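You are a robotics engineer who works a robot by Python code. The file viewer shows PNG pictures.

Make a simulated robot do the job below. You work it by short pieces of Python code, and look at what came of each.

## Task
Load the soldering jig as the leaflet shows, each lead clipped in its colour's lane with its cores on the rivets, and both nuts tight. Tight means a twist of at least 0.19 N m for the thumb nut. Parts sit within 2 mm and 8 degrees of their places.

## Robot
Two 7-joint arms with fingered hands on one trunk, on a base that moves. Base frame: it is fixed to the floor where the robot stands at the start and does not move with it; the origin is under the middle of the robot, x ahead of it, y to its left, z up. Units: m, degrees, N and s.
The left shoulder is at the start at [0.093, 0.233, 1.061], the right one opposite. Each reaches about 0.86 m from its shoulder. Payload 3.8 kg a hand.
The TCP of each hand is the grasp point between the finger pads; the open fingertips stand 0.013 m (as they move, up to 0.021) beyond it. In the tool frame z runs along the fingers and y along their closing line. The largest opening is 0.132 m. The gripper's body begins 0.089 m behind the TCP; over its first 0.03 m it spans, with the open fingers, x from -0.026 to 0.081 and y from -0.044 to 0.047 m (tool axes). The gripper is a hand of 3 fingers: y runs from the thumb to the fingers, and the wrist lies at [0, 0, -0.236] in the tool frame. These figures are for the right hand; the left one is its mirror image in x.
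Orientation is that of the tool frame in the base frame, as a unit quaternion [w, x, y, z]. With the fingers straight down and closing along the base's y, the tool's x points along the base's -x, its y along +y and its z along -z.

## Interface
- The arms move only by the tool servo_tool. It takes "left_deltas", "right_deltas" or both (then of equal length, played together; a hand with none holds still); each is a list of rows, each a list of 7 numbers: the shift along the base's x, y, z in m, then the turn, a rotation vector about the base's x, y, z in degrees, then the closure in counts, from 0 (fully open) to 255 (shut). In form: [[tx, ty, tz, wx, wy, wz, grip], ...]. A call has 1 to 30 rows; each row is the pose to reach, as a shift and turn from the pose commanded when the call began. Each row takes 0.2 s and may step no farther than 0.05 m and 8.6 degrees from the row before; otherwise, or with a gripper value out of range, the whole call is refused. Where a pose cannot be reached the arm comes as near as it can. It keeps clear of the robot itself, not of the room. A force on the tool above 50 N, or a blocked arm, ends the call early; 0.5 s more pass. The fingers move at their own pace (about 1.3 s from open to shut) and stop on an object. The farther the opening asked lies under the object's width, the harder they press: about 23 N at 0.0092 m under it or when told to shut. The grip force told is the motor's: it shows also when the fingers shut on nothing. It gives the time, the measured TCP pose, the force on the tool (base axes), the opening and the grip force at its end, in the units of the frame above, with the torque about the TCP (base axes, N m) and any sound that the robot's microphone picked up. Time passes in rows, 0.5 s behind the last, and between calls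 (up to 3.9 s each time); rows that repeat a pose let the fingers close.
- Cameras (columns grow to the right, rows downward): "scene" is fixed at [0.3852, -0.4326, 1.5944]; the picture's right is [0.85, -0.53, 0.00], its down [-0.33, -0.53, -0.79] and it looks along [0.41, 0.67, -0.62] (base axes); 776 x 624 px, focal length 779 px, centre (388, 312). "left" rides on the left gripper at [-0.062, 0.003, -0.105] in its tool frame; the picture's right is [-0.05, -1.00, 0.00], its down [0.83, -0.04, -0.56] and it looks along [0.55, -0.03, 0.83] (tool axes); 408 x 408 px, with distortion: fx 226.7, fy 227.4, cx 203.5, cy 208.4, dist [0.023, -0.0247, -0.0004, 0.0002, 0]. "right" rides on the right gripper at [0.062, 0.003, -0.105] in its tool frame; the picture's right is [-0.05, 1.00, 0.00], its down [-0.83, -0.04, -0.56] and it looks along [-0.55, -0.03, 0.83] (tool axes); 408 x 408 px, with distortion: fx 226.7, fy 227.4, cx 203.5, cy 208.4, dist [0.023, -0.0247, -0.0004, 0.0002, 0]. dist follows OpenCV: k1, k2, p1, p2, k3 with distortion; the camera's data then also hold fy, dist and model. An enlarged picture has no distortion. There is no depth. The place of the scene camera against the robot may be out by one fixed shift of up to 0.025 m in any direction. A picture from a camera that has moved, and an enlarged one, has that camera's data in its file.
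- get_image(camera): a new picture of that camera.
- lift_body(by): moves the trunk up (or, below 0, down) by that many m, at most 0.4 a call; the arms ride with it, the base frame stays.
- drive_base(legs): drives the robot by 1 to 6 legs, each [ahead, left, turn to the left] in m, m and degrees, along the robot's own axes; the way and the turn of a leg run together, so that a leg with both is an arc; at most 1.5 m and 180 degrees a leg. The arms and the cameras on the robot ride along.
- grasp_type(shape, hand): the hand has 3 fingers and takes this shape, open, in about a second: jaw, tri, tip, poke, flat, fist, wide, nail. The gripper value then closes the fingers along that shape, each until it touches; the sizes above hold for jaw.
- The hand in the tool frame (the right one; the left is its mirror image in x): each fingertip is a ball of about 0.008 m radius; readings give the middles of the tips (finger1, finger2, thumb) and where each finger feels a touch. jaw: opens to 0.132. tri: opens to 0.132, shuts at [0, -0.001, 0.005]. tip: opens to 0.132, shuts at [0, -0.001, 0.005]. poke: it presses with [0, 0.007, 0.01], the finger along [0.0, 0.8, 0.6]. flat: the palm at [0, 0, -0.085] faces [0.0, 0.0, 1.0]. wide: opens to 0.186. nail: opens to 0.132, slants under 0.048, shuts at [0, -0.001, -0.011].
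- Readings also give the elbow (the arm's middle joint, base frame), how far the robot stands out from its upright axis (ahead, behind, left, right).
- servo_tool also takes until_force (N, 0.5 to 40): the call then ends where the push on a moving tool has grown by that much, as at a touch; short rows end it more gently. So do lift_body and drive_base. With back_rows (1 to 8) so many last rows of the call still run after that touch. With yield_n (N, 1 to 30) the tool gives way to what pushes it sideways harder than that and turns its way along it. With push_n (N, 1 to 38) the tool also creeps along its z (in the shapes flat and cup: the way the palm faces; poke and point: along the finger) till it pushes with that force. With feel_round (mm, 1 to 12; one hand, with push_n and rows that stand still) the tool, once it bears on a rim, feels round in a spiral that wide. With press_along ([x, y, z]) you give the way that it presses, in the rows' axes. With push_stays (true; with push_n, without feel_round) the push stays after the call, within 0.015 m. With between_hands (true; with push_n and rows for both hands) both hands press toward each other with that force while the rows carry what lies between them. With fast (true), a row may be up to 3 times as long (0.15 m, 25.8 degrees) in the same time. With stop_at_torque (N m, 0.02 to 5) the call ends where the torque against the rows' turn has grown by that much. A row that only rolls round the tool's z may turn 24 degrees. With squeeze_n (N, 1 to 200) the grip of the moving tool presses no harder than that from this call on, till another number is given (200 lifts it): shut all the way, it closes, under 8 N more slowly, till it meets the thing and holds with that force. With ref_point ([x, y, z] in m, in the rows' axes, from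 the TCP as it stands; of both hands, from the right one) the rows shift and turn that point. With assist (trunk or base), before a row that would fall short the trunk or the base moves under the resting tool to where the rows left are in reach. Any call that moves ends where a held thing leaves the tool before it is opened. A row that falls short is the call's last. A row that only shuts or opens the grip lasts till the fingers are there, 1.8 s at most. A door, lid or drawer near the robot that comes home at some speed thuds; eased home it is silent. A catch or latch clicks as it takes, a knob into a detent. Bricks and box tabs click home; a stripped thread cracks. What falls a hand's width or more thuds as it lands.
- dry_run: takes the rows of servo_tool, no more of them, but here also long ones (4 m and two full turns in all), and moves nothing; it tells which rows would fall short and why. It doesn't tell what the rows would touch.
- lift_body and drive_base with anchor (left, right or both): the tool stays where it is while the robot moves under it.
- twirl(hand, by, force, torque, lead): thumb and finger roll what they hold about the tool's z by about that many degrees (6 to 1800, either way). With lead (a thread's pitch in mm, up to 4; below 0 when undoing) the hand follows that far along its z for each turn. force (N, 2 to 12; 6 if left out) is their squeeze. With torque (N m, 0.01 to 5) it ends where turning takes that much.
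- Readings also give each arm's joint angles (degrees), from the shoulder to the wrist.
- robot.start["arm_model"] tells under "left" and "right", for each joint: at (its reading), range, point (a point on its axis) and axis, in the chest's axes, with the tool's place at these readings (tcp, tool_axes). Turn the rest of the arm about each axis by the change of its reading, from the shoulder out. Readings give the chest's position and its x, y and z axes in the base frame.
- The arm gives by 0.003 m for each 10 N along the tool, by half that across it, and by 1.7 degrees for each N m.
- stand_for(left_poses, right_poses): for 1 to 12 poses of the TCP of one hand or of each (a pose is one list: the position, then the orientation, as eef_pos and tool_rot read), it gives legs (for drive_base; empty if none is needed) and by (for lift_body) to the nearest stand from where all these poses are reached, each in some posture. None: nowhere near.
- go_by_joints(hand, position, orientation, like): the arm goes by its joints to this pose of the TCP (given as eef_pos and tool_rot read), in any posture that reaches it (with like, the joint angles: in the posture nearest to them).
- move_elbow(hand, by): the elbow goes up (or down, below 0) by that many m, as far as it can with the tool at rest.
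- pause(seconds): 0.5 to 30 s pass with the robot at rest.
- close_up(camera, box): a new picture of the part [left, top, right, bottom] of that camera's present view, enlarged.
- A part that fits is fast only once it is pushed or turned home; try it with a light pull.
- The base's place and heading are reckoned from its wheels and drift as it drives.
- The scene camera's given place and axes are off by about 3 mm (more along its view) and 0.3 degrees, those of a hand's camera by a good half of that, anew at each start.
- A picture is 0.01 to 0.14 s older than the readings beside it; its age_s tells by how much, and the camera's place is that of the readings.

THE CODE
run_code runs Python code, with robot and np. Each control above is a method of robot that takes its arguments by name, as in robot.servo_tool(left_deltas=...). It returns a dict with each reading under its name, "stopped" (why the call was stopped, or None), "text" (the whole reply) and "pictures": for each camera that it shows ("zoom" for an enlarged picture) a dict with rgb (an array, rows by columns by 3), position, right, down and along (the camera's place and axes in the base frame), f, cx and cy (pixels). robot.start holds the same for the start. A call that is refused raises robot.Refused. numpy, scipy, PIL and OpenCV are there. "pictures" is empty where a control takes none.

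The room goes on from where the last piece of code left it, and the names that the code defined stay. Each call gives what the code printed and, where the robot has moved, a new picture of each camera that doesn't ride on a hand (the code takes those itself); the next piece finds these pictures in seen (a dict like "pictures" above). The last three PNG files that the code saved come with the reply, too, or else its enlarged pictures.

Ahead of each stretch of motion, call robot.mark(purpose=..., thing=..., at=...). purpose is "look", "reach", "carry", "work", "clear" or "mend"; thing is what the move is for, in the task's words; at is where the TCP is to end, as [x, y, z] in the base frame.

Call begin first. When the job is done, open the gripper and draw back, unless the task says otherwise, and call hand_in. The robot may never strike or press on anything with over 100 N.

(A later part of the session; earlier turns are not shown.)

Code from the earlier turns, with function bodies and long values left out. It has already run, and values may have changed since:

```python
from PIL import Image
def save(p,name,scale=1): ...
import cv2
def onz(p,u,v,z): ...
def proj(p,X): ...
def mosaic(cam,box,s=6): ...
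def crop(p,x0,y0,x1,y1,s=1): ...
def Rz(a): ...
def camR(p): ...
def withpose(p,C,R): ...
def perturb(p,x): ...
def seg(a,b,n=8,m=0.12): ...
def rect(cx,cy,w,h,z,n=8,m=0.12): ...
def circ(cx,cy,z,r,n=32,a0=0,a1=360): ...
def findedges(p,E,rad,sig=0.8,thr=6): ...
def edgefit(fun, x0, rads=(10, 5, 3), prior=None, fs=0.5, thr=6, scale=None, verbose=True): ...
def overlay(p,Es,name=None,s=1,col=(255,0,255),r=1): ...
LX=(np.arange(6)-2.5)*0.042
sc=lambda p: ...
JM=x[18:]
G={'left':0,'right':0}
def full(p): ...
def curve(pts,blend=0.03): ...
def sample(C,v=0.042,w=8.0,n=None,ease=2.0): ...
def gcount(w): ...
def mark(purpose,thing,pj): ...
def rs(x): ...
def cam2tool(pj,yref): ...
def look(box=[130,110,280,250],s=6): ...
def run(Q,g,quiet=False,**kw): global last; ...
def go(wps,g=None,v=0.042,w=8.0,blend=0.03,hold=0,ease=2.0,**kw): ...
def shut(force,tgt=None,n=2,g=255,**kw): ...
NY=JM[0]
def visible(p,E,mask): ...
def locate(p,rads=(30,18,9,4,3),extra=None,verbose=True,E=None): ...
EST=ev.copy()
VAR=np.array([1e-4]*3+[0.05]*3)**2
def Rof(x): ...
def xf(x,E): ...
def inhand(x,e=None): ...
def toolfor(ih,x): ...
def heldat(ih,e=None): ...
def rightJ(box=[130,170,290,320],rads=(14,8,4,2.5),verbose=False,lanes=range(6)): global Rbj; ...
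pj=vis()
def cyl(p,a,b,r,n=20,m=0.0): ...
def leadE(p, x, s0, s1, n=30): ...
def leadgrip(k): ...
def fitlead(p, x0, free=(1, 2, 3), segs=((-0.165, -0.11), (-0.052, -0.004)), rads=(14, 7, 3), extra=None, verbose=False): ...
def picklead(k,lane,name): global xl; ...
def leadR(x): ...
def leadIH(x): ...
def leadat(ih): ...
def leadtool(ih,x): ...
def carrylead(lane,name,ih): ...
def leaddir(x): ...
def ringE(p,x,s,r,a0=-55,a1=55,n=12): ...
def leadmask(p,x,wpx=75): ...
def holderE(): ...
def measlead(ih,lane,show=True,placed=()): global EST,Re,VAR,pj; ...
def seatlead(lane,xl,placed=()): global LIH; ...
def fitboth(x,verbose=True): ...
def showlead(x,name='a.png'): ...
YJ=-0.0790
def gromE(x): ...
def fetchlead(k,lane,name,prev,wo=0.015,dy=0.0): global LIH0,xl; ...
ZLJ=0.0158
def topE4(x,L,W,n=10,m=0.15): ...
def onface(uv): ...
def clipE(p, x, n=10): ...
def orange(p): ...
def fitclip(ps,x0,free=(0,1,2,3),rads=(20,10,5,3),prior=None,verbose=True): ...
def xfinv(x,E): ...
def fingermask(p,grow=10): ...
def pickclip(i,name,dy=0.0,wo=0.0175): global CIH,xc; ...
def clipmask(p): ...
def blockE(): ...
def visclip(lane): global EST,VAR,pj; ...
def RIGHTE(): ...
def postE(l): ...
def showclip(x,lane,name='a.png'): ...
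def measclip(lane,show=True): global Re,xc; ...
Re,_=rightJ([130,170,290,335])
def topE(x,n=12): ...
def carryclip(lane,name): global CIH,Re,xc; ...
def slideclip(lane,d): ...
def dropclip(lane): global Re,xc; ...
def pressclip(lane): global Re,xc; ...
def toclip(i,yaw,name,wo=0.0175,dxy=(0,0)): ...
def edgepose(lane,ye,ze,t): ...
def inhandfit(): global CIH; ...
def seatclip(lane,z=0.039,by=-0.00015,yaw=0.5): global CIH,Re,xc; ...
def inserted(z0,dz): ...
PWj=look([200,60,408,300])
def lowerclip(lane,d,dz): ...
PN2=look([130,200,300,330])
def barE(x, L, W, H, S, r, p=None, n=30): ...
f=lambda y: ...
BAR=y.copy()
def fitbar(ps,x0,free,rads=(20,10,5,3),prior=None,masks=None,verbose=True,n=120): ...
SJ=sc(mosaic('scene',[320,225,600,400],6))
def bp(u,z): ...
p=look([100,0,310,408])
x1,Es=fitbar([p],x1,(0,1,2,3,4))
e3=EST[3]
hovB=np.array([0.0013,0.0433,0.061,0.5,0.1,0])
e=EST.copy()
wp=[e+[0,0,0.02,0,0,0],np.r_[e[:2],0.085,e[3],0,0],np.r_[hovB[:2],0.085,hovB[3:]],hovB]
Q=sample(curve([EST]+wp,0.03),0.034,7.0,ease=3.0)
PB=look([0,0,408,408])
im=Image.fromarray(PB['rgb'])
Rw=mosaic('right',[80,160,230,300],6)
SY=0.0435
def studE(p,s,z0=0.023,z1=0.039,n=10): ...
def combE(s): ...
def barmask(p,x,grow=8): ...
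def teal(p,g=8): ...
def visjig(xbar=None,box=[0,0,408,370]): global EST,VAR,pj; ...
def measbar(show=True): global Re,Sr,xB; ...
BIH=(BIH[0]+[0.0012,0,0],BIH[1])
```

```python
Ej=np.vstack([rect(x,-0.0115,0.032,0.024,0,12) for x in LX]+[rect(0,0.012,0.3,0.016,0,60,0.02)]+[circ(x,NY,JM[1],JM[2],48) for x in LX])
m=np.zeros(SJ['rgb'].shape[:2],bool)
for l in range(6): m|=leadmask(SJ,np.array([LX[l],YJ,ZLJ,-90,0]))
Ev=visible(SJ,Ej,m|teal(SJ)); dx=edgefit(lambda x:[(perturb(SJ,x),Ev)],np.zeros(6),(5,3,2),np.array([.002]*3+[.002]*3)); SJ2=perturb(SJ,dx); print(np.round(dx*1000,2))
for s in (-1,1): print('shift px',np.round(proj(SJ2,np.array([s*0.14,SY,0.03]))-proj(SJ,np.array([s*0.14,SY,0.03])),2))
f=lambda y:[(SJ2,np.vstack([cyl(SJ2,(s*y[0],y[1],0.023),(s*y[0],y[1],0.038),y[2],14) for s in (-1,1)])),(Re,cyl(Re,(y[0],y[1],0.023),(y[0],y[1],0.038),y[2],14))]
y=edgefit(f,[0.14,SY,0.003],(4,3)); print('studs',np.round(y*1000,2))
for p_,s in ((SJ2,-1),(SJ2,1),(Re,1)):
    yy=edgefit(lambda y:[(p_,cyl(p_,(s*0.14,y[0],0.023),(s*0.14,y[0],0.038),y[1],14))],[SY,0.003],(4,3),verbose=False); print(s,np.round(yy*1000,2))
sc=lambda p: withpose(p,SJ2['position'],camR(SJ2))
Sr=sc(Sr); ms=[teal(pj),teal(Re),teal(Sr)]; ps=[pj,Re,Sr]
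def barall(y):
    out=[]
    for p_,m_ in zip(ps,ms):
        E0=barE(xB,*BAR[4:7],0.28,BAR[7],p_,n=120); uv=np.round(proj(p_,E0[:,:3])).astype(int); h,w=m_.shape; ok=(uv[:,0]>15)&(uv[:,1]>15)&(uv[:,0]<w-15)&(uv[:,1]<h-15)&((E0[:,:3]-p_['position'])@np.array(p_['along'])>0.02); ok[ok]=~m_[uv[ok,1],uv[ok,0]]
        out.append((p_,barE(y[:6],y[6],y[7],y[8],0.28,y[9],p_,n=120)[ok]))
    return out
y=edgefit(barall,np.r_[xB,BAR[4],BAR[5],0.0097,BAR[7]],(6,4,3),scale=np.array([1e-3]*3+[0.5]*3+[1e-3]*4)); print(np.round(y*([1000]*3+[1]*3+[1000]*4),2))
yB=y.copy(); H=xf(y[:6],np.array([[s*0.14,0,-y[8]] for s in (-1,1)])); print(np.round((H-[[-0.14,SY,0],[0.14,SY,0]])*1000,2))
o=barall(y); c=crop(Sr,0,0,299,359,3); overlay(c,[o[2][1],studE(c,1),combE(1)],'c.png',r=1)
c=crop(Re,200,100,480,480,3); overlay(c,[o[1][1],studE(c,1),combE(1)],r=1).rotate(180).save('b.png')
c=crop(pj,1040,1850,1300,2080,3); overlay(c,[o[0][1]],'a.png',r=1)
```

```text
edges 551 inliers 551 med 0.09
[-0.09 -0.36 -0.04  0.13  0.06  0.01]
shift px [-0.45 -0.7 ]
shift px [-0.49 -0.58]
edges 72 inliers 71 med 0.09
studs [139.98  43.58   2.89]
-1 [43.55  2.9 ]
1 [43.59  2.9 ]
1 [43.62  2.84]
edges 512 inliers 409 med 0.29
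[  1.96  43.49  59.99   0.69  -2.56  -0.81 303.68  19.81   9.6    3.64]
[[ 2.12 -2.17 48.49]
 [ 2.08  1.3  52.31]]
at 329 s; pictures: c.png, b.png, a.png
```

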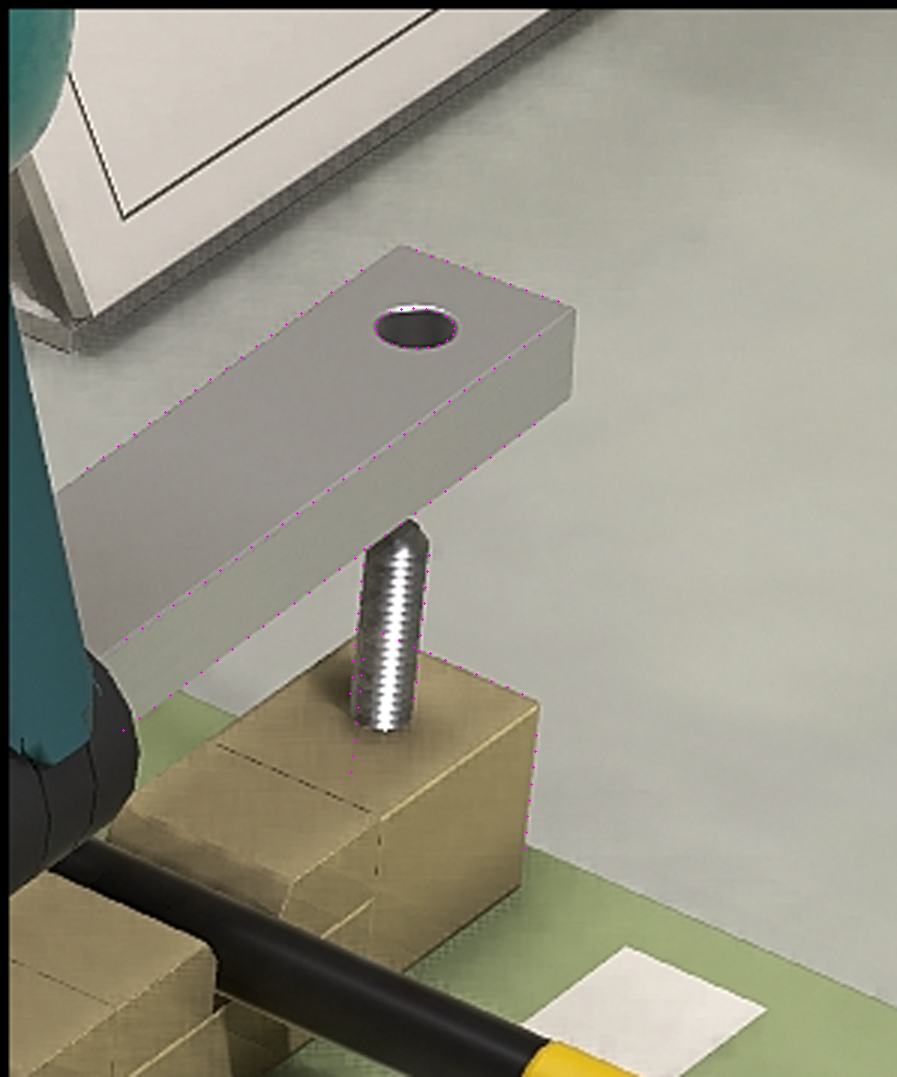

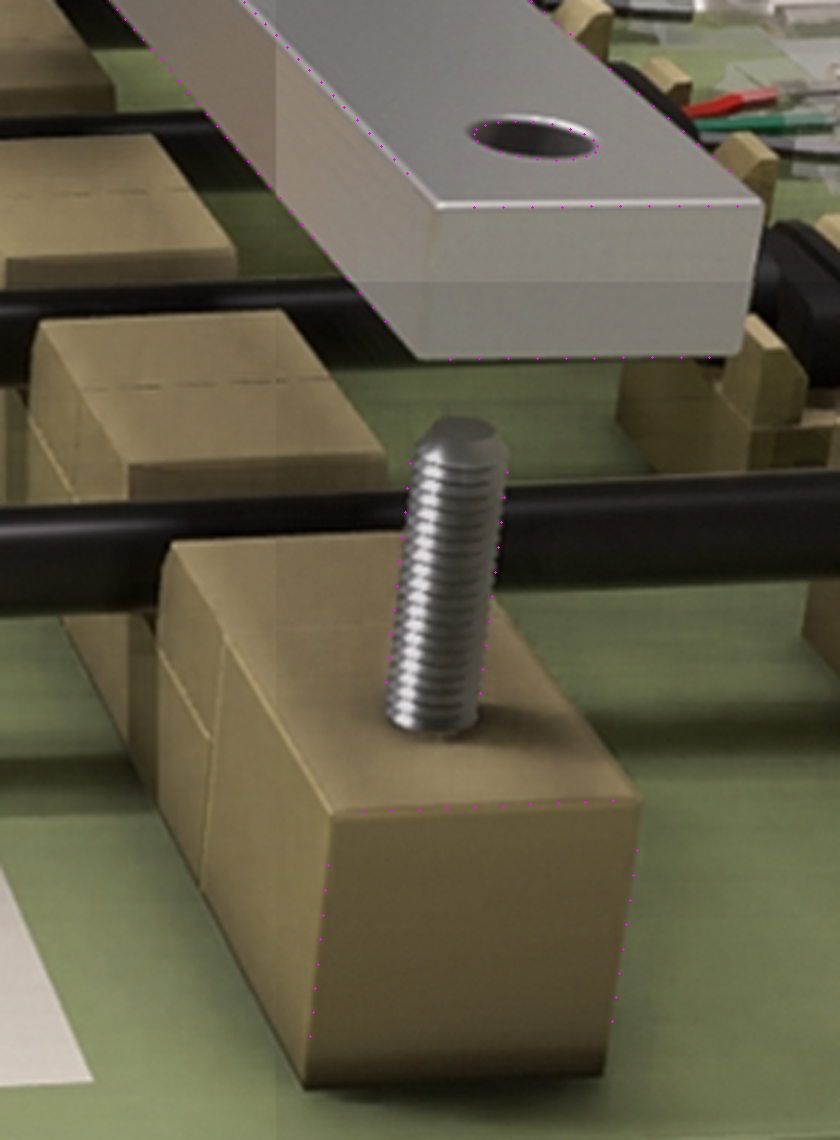

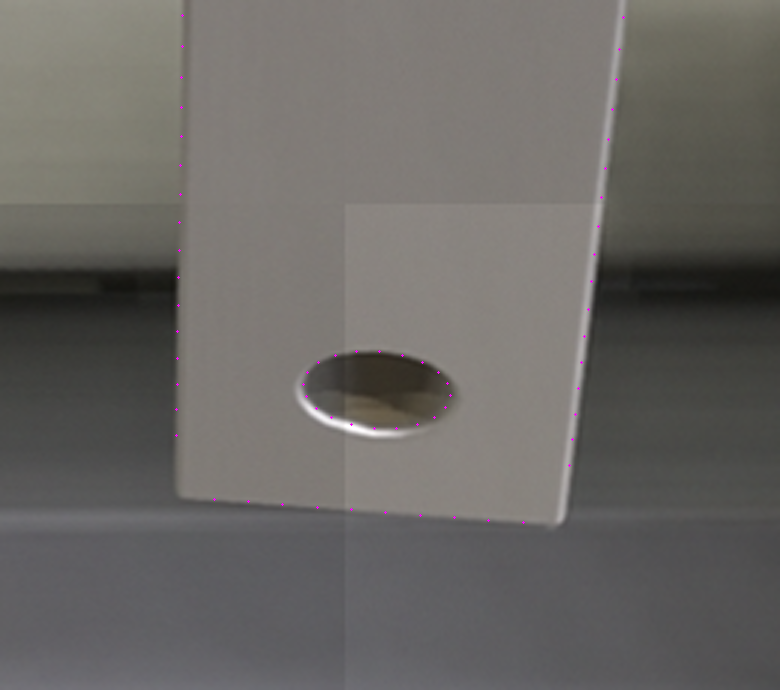

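```python
SY=0.04358; BAR[4:8]=yB[6:10]; BIH=inhand(yB[:6])
def measbar(show=True):
    global xB,Re,Sr
    Ev=visjig(heldat(BIH)); x0=heldat(BIH)
    Re,dx=rightJ([80,160,290,335]); Sr=sc(mosaic('scene',[470,205,520,265],6))
    xB,Es=fitbar([pj,Re,Sr],x0,range(6),(14,8,4,3),masks=[teal(pj),teal(Re),teal(Sr)],n=120)
    H=xf(xB,np.array([[s*0.14,0,-BAR[6]] for s in (-1,1)])); print('bar',np.round(xB*[1000,1000,1000,1,1,1],2),'holes L',np.round((H[0]-[-0.14,SY,0])*1000,2),'R',np.round((H[1]-[0.14,SY,0])*1000,2))
    if show:
        c1=overlay(crop(Sr,0,0,299,359,2),[Es[2]],r=1); c2=overlay(crop(Re,200,60,480,480,2),[Es[1]],r=1).rotate(180); c3=overlay(crop(pj,1000,1750,1340,2150,2),[Es[0]],r=1)
        im=Image.new('RGB',(c1.width+c2.width+c3.width,840)); im.paste(c1,(0,0)); im.paste(c2,(c1.width,0)); im.paste(c3,(c1.width+c2.width,0)); im.save('a.png')
    return H
t1=toolfor(BIH,(0,SY,0.0565,0)); t2=toolfor(BIH,(0,SY,0.053,0)); mark('carry','bar',t2)
go([t1,t2],v=0.0025,w=1.0,blend=0.002); H=measbar()
```

```text
t=331 [-0.3 43.6 53.8  0.3  2.5  0.7] err [-1.1  1.2 -0.2 -0.3 -0.2  0.4] w=16.4 grip=19.9 F=[-0.2, 0.3, -1.0] [115  30 -67  87  88 -98  81] {'left_touch': [[-0.012, 0.0113, 0.0048], [0.0124, 0.0115, 0.0044], [-0.0002, -0.009, 0.004]]}
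edges 292 inliers 290 med 0.16
vision diff [-0.61  0.66  0.38 -0.06 -0.04  0.06]
edges 493 inliers 419 med 0.35
bar [-0.78 44.36 53.35 -0.12 -0.04  0.2 ] holes L [-0.81  1.08 44.22] R [-0.81  0.47 43.27]
at 331 s; pictures: scene, a.png
```

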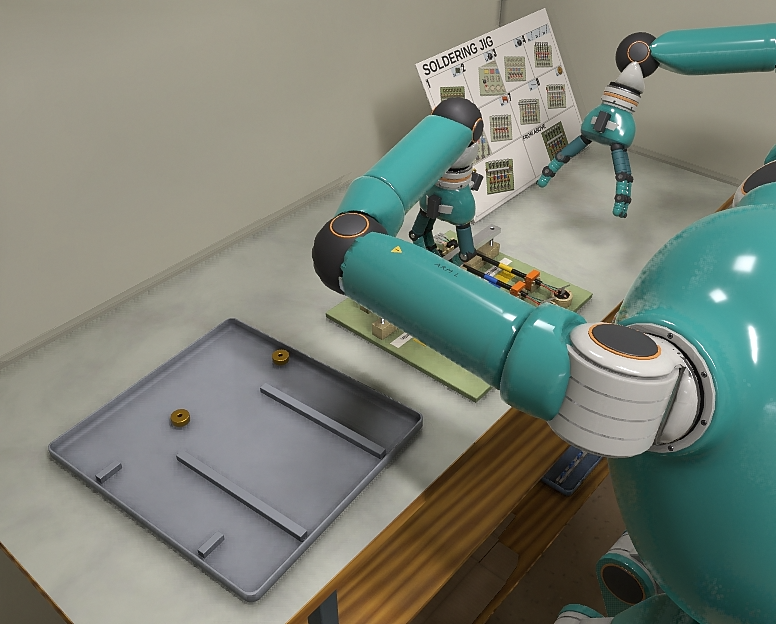

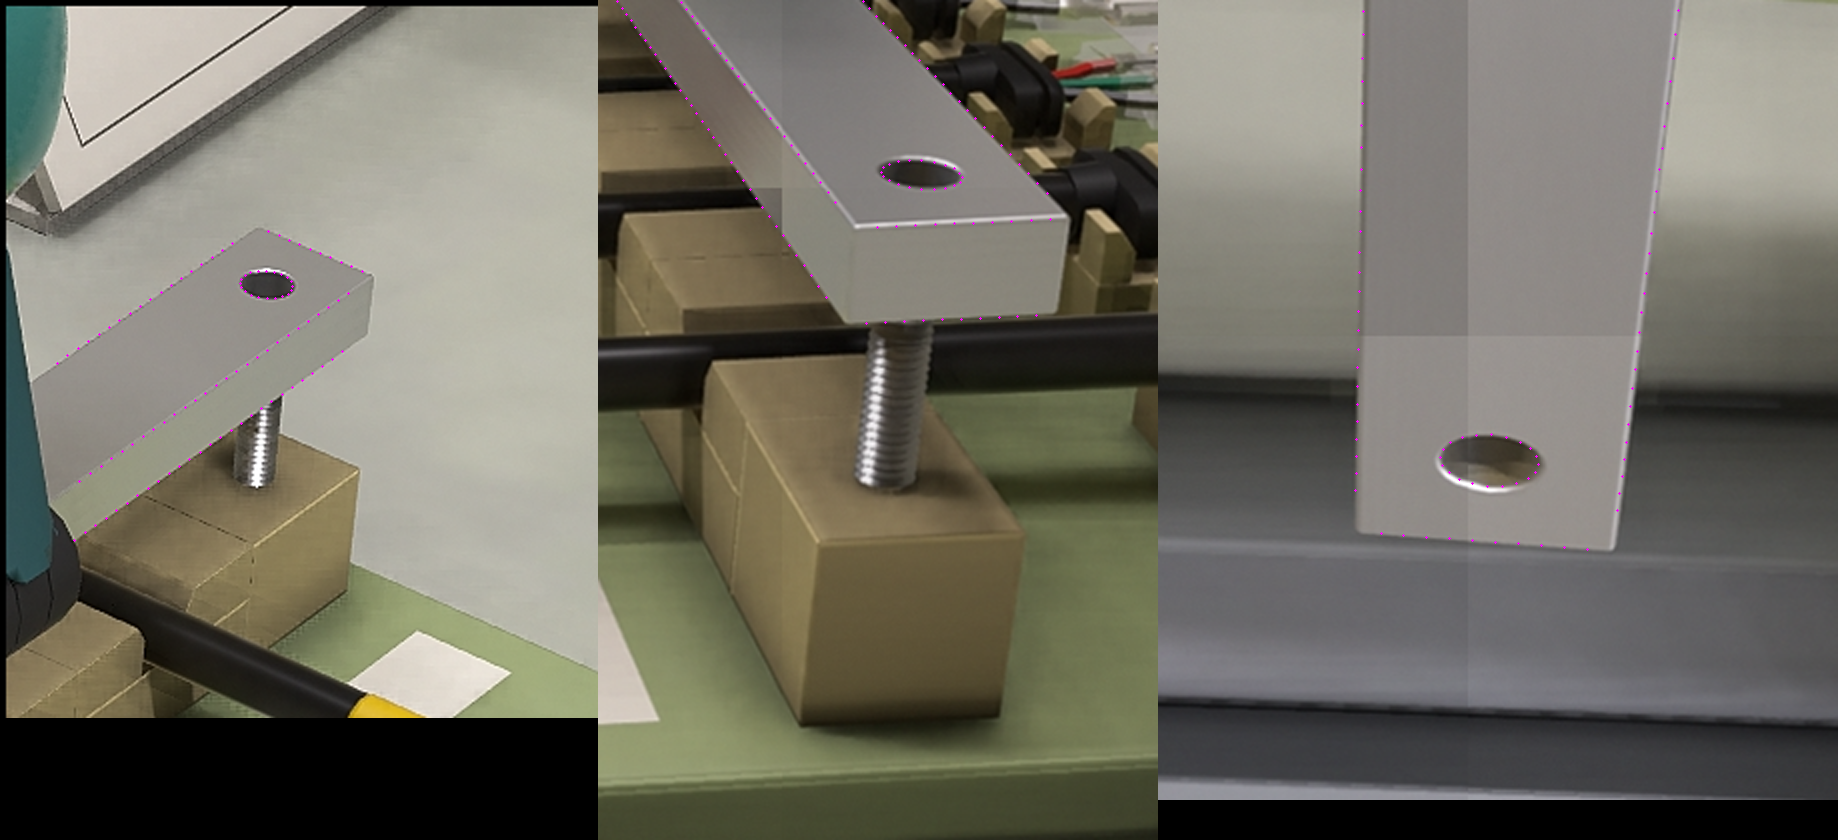

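```python
BIH=inhand(xB); a=EST+[0.001,-0.00095,-0.0003,0.13,0,-0.15]; b=a+[0,0,-0.0065,0,0,0]; mark('carry','bar',b)
run([a]+[a+(b-a)*s for s in (0.08,0.25,0.45,0.65,0.85,1)],G['left'],until_force=5); H=measbar()
```

```text
t=333 [ 0.6 42.7 46.7  0.1  2.7  0.6] err [ 0.5 -0.6 -0.6 -0.3  0.2 -0.1] w=16.3 grip=20.2 F=[0.7, -1.2, -1.1] [115  31 -68  88  88 -96  82] {'left_touch': [[-0.0118, 0.0103, 0.0048], [0.012, 0.0106, 0.0051], [0.0004, -0.0088, 0.0045]]}
edges 277 inliers 271 med 0.15
vision diff [-0.66 -0.    0.09  0.2   0.07 -0.19]
edges 516 inliers 443 med 0.33
bar [ 0.01 42.83 46.03 -0.01  0.24 -0.27] holes L [ 0.06 -0.7  35.76] R [ 0.06 -0.73 37.09]
at 333 s; pictures: scene, a.png
```

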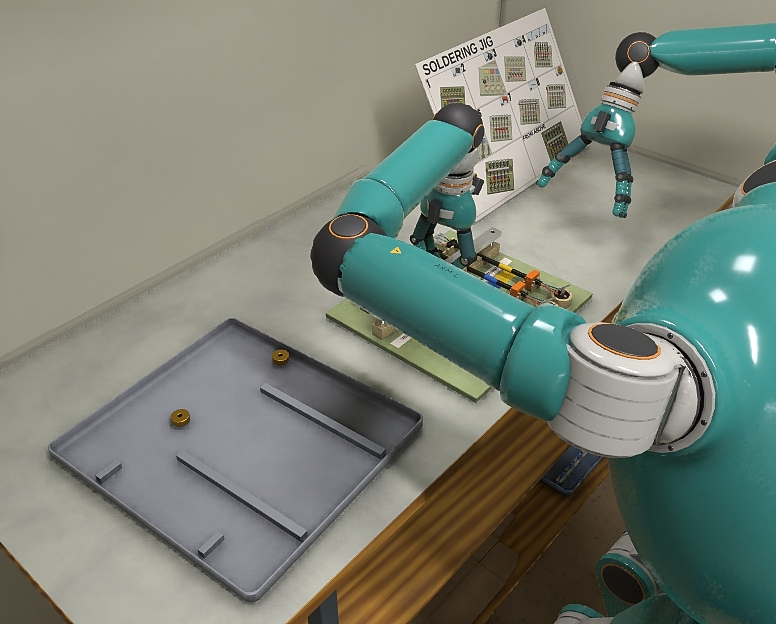

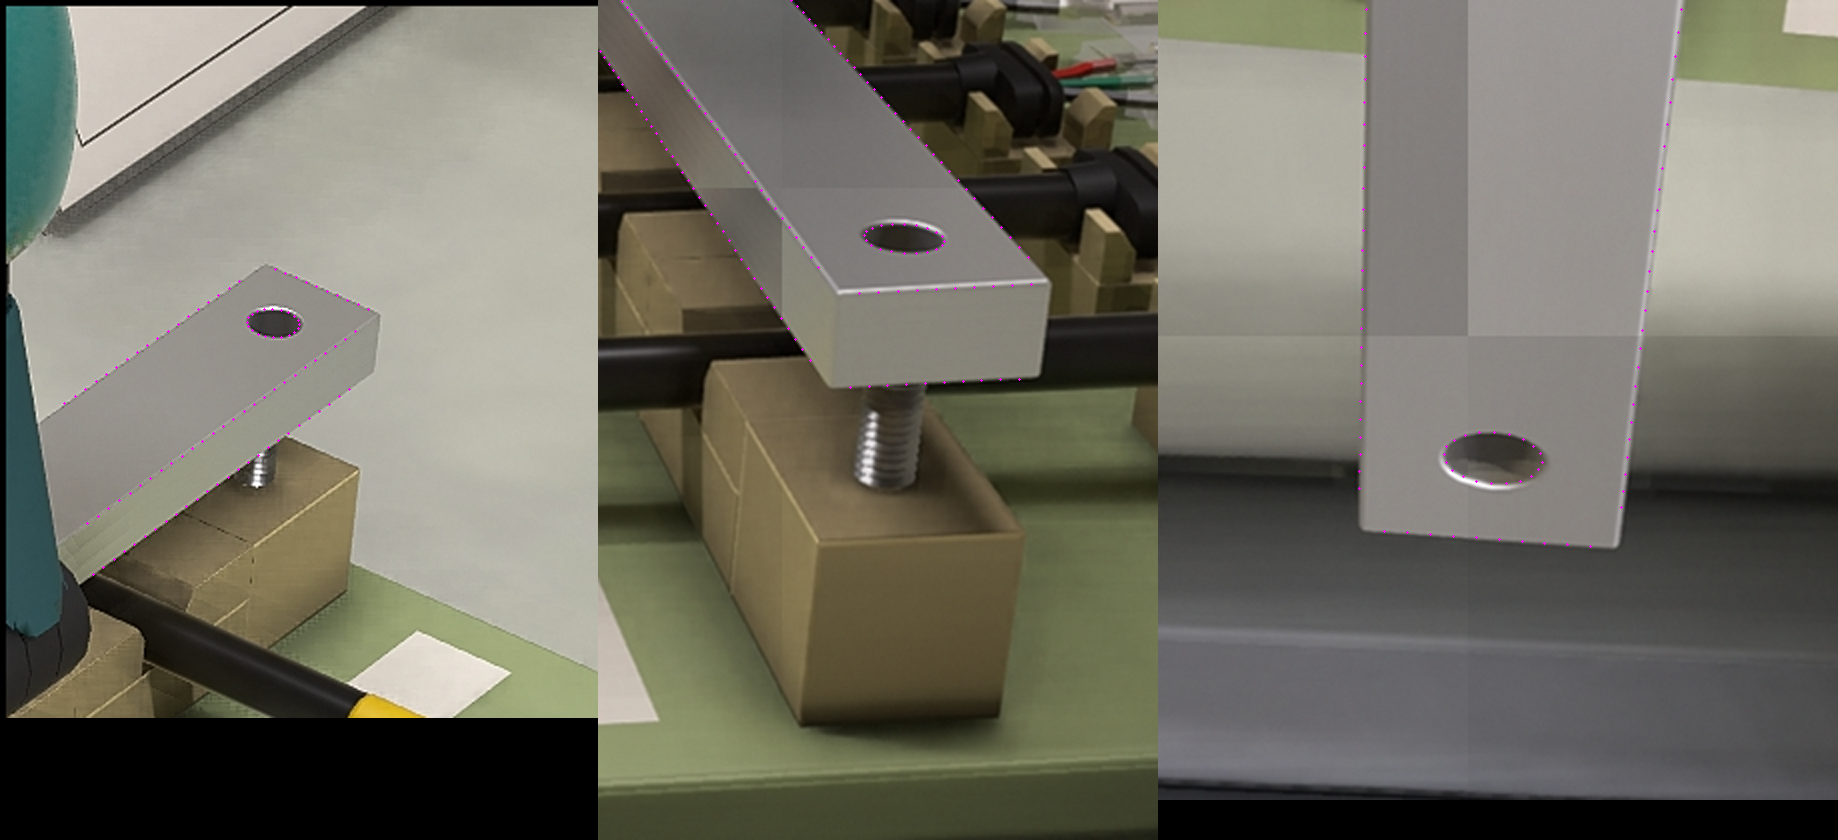

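```python
BIH=inhand(xB); a=EST+[0,0.0007,-0.002,0,-0.2,0.15]; b=a+[0,0,-0.0146,0,0,0]; mark('carry','bar',b)
run([a]+[a+(b-a)*s for s in (0.25,0.5,0.72,0.87,0.95,1)],G['left'],until_force=6); H=measbar()
```

```text
t=334 [-1.2 43.7 31.4  0.1  2.4  1.1] err [-1.1  0.3  1.1 -0.1 -0.2  0.5] w=16.6 grip=19.9 F=[0.2, -0.2, -0.3] [114  30 -69  87  86 -96  82] {'left_touch': [[-0.0121, 0.0109, 0.0058], [0.0114, 0.0099, 0.005], [-0.0004, -0.0083, 0.0042]]}
edges 262 inliers 246 med 0.17
vision diff [ 1.   -0.14 -0.11  0.11  0.04 -0.28]
edges 520 inliers 410 med 0.38
bar [-0.59 43.45 30.39  0.15  0.53  0.02] holes L [-0.59 -0.41 20.85] R [-0.59  0.33 20.73]
at 334 s; pictures: scene, a.png
```

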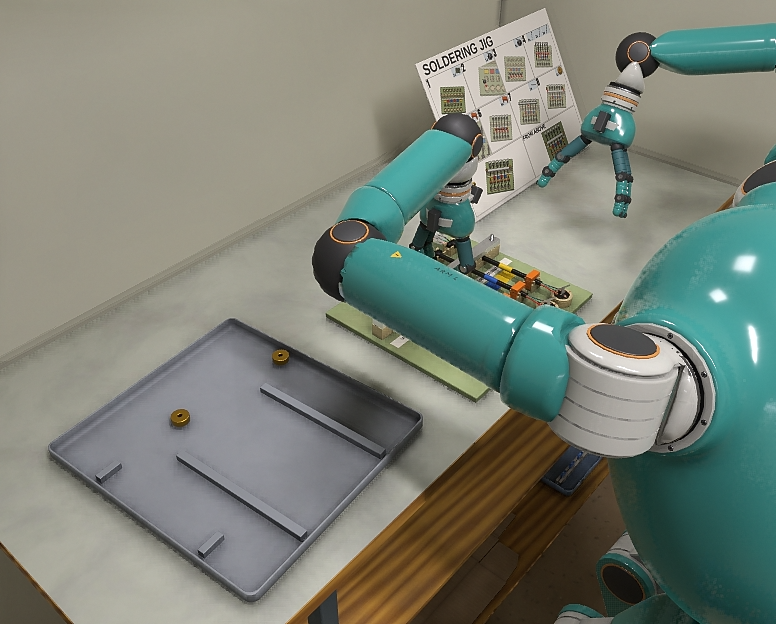

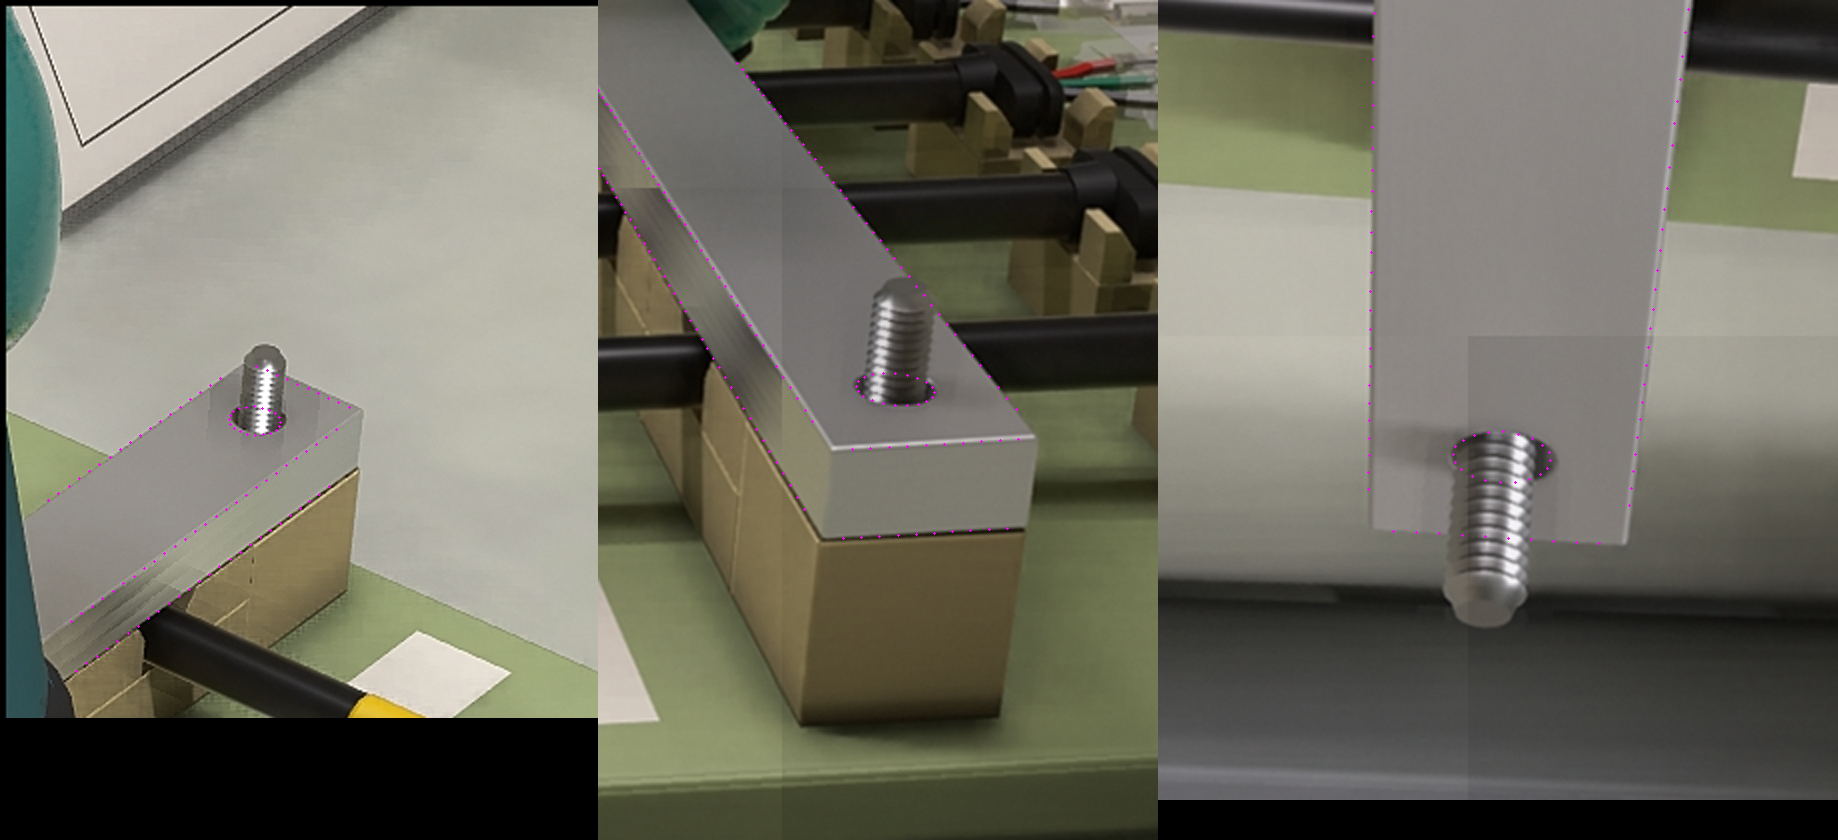

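```python
def nutE(p,x,R=0.0125,Hk=0.010,rh=0.0036,n=4,bottom=True):
    # x: middle of the top face; yaw of a corner
    x=full(x); c=Rof(x).T@(np.array(p['position'])-x[:3]); a=np.radians(np.arange(13)*30.); V=np.c_[R*np.cos(a),R*np.sin(a)]; E=[]
    for i in range(12):
        m=(V[i]+V[i+1])/2; front=(c[:2]-m)@m>0
        if not front: E.append(seg((*V[i],0),(*V[i+1],0),n,0.2))
        elif bottom and (c[:2]-m)@m/np.linalg.norm(m)>0.015: E.append(seg((*V[i],-Hk),(*V[i+1],-Hk),n,0.2))
    return xf(x,np.vstack(E))
def brass(p):
    im=p['rgb'].astype(float); s=(np.minimum(im[...,0],im[...,1]*1.25)-im[...,2])/(im.sum(-1)/3+25); q=dict(p); q['rgb']=np.repeat(np.clip(s*220,0,255).astype(np.uint8)[...,None],3,-1); return q
def fitnut(ps,x0,free=(0,1,3),rads=(14,8,4,3),dims=None,prior=None,verbose=True,masks=None,tryyaw=True):
    dims=NUT if dims is None else dims; free=list(free); qs=[brass(p) for p in ps]; best=None
    ms=masks or [teal(p,6) for p in ps]
    for dy in ((0,10,20) if tryyaw else (0,)):
        x=full(x0).copy(); x[3]+=dy
        for k in range(2):
            Es=[xfinv(x,visible(q,nutE(q,x,*dims),m)) for q,m in zip(qs,ms)]; xs=x.copy()
            def mk(y): z=xs.copy(); z[free]+=y; return z
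            y=edgefit(lambda y:[(q,xf(mk(y),E)) for q,E in zip(qs,Es)],np.zeros(len(free)),rads if k==0 else rads[-2:],None if prior is None else np.array(prior)[free],scale=np.array([1e-3]*3+[3]*3)[free],verbose=False); x=mk(y)
        r=[]
        for q,E in zip(qs,Es):
            E=xf(x,E); o=findedges(q,E,3,thr=6); r.append(np.where(o[2],np.abs(((proj(q,E[:,:3])-o[0])*o[1]).sum(1)),3))
        r=np.concatenate(r); s=np.minimum(r,2).mean()
        if best is None or s<best[0]: best=(s,x,len(r))
    if verbose: print('nut fit',round(best[0],2),best[2])
    return best[1]
NUT=(0.0125,0.010)
St=sc(mosaic('scene',[160,335,300,440],6))
c2=onz(PN2,482,363,0.0065); n2=fitnut([PN2],np.r_[c2,0,0,0]); print(np.round(n2*[1000,1000,1000,1,1,1],1))
qs=[brass(PN2),brass(PWj)]
y=edgefit(lambda y:[(q,xf(np.r_[y[:4],0,0],xfinv(n2,nutE(q,n2,y[4],y[5])))) for q in qs],np.r_[n2[:4],NUT],(10,6,4,3),scale=np.array([1e-3]*3+[3,1e-3,1e-3])); print(np.round(y*[1000,1000,1000,1,1000,1000],2))
for uv in [(280,355),(180,416)]:
    c_=onz(St,(uv[0]-160)*6,(uv[1]-335)*6,0.0055); n_=fitnut([St],np.r_[c_,0,0,0],masks=[np.zeros(St['rgb'].shape[:2],bool)]); print(np.round(n_*[1000,1000,1000,1,1,1],1))
N1=n_.copy()
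overlay(PN2,[nutE(PN2,np.r_[y[:4],0,0],y[4],y[5])],'a.png',r=1); overlay(St,[nutE(St,N1)],'b.png',r=1)
```

```text
nut fit 1.27 44
[-276.9  119.8    6.5   35.1    0.     0. ]
Traceback (most recent call last):
  File "code158", line 31, in <module>
    y=edgefit(lambda y:[(q,xf(np.r_[y[:4],0,0],xfinv(n2,nutE(q,n2,y[4],y[5])))) for q in qs],np.r_[n2[:4],NUT],(10,6,4,3),scale=np.array([1e-3]*3+[3,1e-3,1e-3])); print(np.round(y*[1000,1000,1000,1,1000,1000],2))
  File "code21", line 42, in edgefit
    s=least_squares(res,x,loss='cauchy',f_scale=max(fs,rad/6),x_scale=scale if scale is not None else 1e-3); x=s.x
  File "code21", line 39, in res
    r=[(((proj(p,E[:,:3])-o[0])*o[1]).sum(1))[o[2]] for (p,E),o in zip(fun(y),obs)]
          ~~~~~~~~~~~~~~~^~~~~
ValueError: operands could not be broadcast together with shapes (44,2) (48,2)
at 334 s; pictures: 4367_zoom.png, 4368_zoom.png, 4369_zoom.png
```

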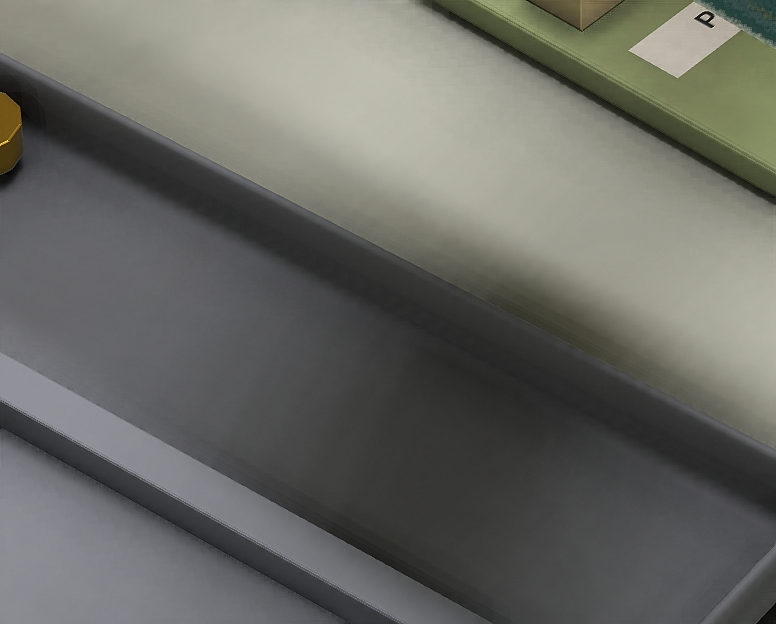

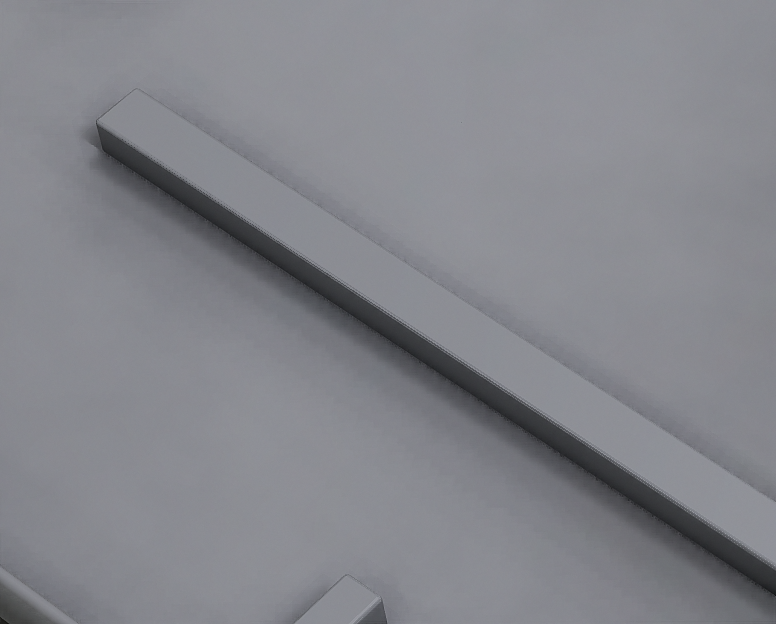

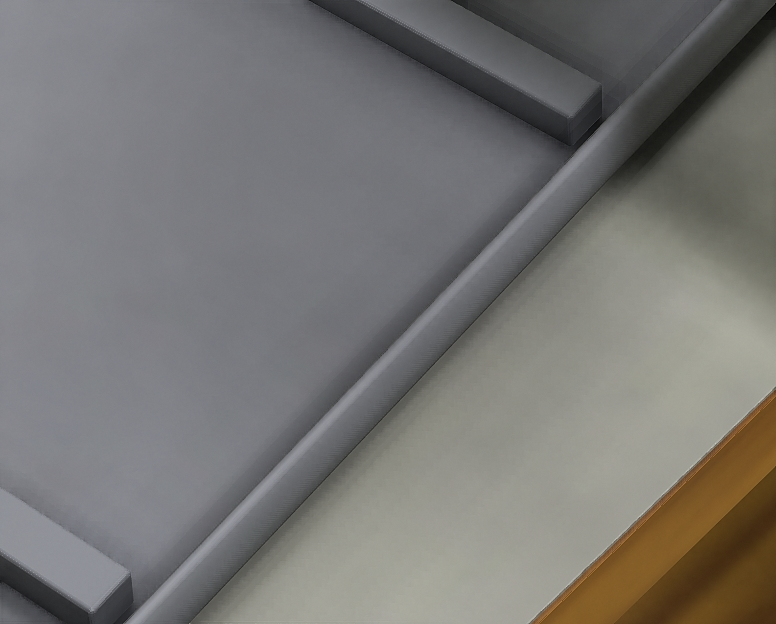

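```python
def nutdims(ps,x0,d0,rads=(8,5,3),fixz=False):
    qs=[brass(p) for p in ps]; L=[]
    for q in qs:
        E=xfinv(x0,nutE(q,x0,*d0)); E=xfinv(x0,visible(q,xf(x0,E),teal(ps[len(L)],6))); L.append(E)
    def f(y):
        x=np.r_[y[:4],x0[4:]]; S=np.array([y[4]/d0[0]]*2+[y[5]/d0[1]]+[1]*3)
        return [(q,xf(x,E*S)) for q,E in zip(qs,L)]
    y=edgefit(f,np.r_[x0[:4],d0],rads,prior=np.array([1,1,1e-5 if fixz else 1,1000,1,1]),scale=np.array([1e-3]*3+[3,1e-3,1e-3])); return y,f(y)
y,o=nutdims([PN2,PWj],n2,NUT); print(np.round(y*[1000,1000,1000,1,1000,1000],2)); overlay(PN2,[o[0][1]],'a.png',r=1)
NUT=(y[4],y[5]); N2=np.r_[y[:4],0,0]
for uv in [(280,355),(180,416)]:
    c_=onz(St,(uv[0]-160)*6,(uv[1]-335)*6,0.0055); n_=fitnut([St],np.r_[c_,0,0,0],masks=[np.zeros(St['rgb'].shape[:2],bool)]); print(np.round(n_*[1000,1000,1000,1,1,1],1))
N1=n_.copy(); overlay(St,[nutE(St,N1,*NUT)],'b.png',r=1)
print(Rz(4.6).T@(onz(PN2,603,380,0.0077)-N2[:3]))
```

```text
edges 83 inliers 66 med 0.15
[-276.43  116.94    2.36   34.85   12.58    8.89]
nut fit 0.99 48
[-278.7  117.8    5.5    8.8    0.     0. ]
nut fit 0.96 48
[-448.5  128.7    5.5   45.3    0.     0. ]
[0.0176 0.0032 0.0053]
at 334 s; pictures: a.png, b.png
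```

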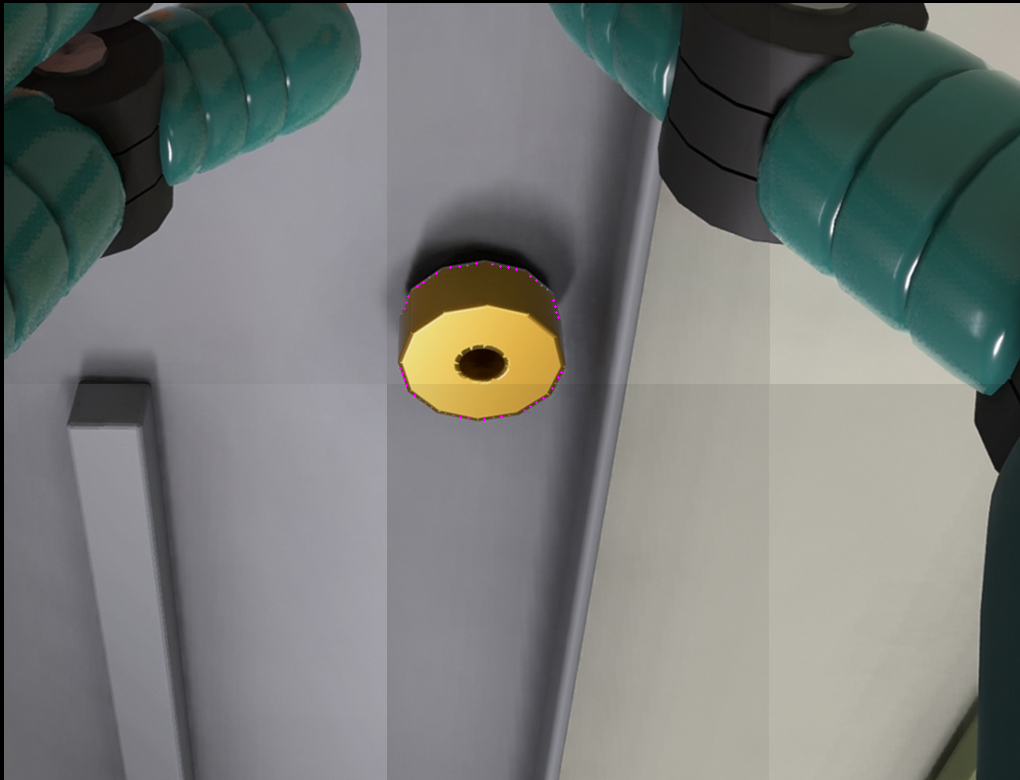

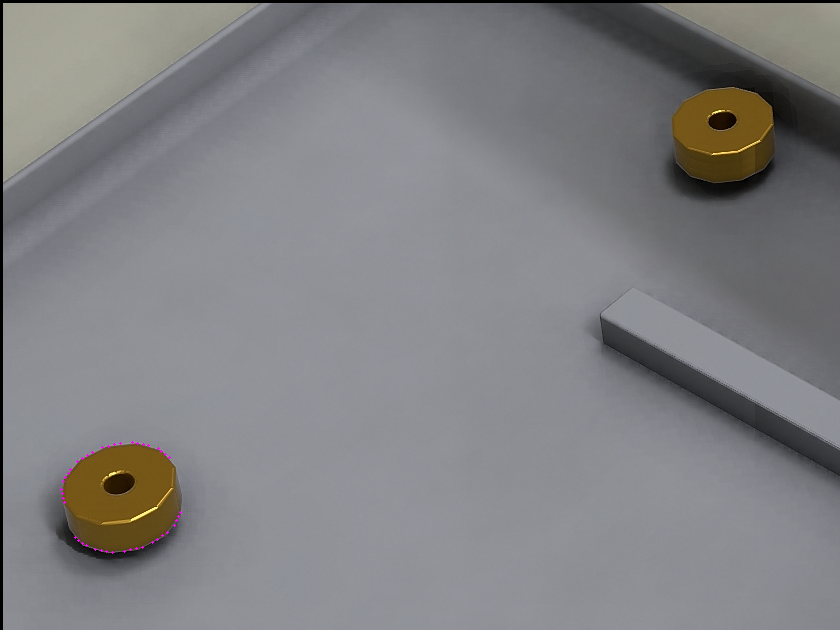

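```python
y,o=nutdims([St],N1,NUT,fixz=True); print(np.round(y*[1000,1000,1000,1,1000,1000],2)); NUT=(y[4],y[5]); N1=np.r_[y[:4],0,0]
n2=fitnut([PN2],N2,free=(0,1,2,3),tryyaw=False); print(np.round(n2*[1000,1000,1000,1,1,1],1)); N2=n2
print(Rz(4.6).T@(onz(PN2,603,380,0.0077)-N2[:3]))
uv=proj(Re,N1[:3]).astype(int); c=crop(Re,uv[0]-45,uv[1]-40,uv[0]+45,uv[1]+35,10); 
overlay(c,[nutE(c,N1,*NUT),circ(N1[0],N1[1],-0.0085,0.008,24)],r=1).rotate(180).save('a.png'); print(c['f']/np.linalg.norm(N1[:3]-Re['position'])/1000, N1[:3]-Re['position'])
print([k for k in robot.start if 'pict' not in k]); print(robot.start['text'][-600:])
```

```text
edges 50 inliers 50 med 0.09
[-448.64  128.61    5.5    34.77   12.41    8.43]
nut fit 0.24 44
[-277.   120.2    5.3   34.9    0.     0. ]
[ 0.0178 -0.0001  0.0024]
15.92469272791589 [-0.8238  0.1727 -0.145 ]
['stopped', 'text', 'time_s', 'left_eef_pos', 'left_tool_rot', 'left_force', 'left_moment', 'left_grip_width', 'left_grasp_force', 'left_shape', 'left_fingertips', 'left_joint angles', 'left_elbow', 'right_eef_pos', 'right_tool_rot', 'right_force', 'right_moment', 'right_grip_width', 'right_grasp_force', 'right_shape', 'right_fingertips', 'right_joint angles', 'right_elbow', 'trunk travel left (down, up)', 'robot x, y, heading', 'stands out', 'chest position', 'chest axes', 'arm_model']
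0, 0.0, 1.0, 0.0]
right_force: [0.0, 0.9, 0.1]
right_moment: [0.03, -0.02, -0.01]
right_grip_width: 0.1317
right_grasp_force: 0.0
right_shape: jaw
right_fingertips: [[0.0124, 0.0737, 0.0047], [-0.0117, 0.0743, 0.0052], [-0.0002, -0.0749, 0.0037]]
right_joint angles: [133.4, 35.6, -49.8, 98.5, 113.3, -115.2, 11.7]
right_elbow: [0.3983, -0.2422, 1.1719]
trunk travel left (down, up): [-0.35, 0.132]
robot x, y, heading: [-0.0027, 0.0008, -0.1]
stands out: [0.484, 0.28, 0.545, 0.311]
chest position: [0.0462, -0.0003, 1.0486]
chest axes: [[0.874, 0.0, -0.4859], [0.0, 1.0, 0.0], [0.4859, 0.0, 0.874]]
at 334 s; pictures: a.png
```

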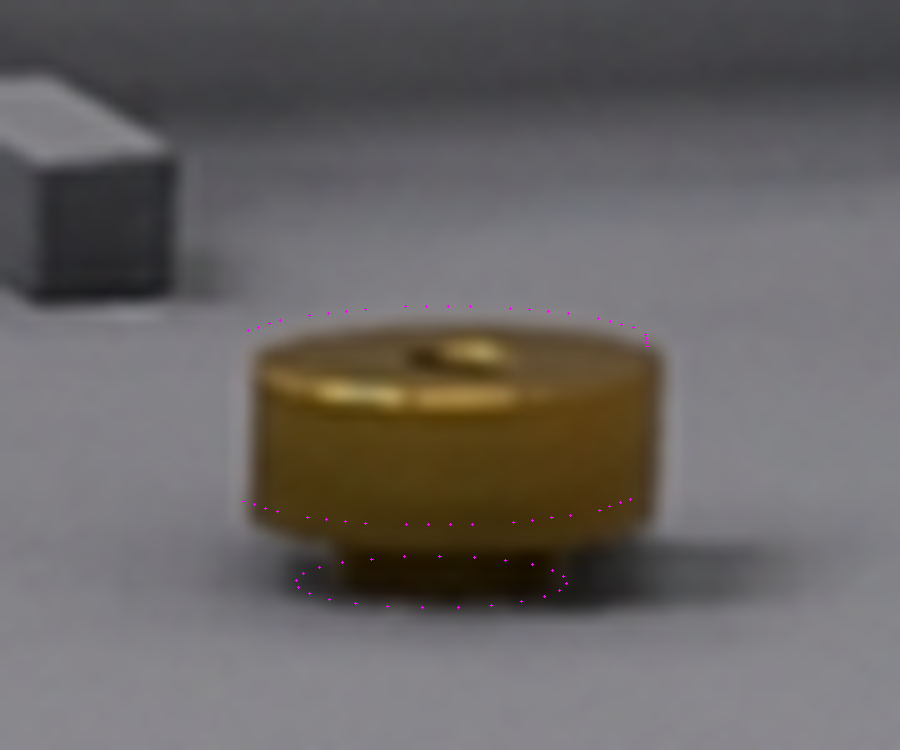

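```python
NUT=(0.0124,0.0088); N1[:3]=[-0.4482,0.1296,0.005]
e=EST.copy(); yw=65.; hov=np.r_[np.r_[N1[:2],0.034]+Rz(yw)@[0,-0.002,0],yw,0,0]; mark('clear','bar',e+[0,0,0.03,0,0,0])
Q=sample(curve([EST,e+[0,0,0.018,0,0,0],np.r_[e[:2],0.075,e[3],0,0],np.r_[hov[:2],0.075,hov[3:]],hov],0.02),0.042,8.0,ease=2.0)
Q=np.vstack([e,e,Q]); mark('reach','thumb nut',hov); run(Q,gcount(0.027))
p=look([120,80,300,280]); n=fitnut([p],N1,free=(0,1,2,3)); print(np.round(n*[1000,1000,1000,1,1,1],1)); overlay(p,[nutE(p,n,*NUT)],'a.png',r=1)
SJ3=sc(mosaic('scene',[320,225,600,400],6)); save(SJ3,'b.png')
```

```text
t=339 [-445.8  128.3   32.    64.7    0.    -0.2] err [ 0.7 -0.5 -2.3 -0.3  0.  -0.2] w=26.0 grip=0.1 F=[1.4, 0.4, -0.1] [ 94  78 -60  78  92 -93  87] {}
nut fit 0.24 38
[-446.9  130.     4.    34.7    0.     0. ]
at 339 s; pictures: scene, a.png, b.png
```

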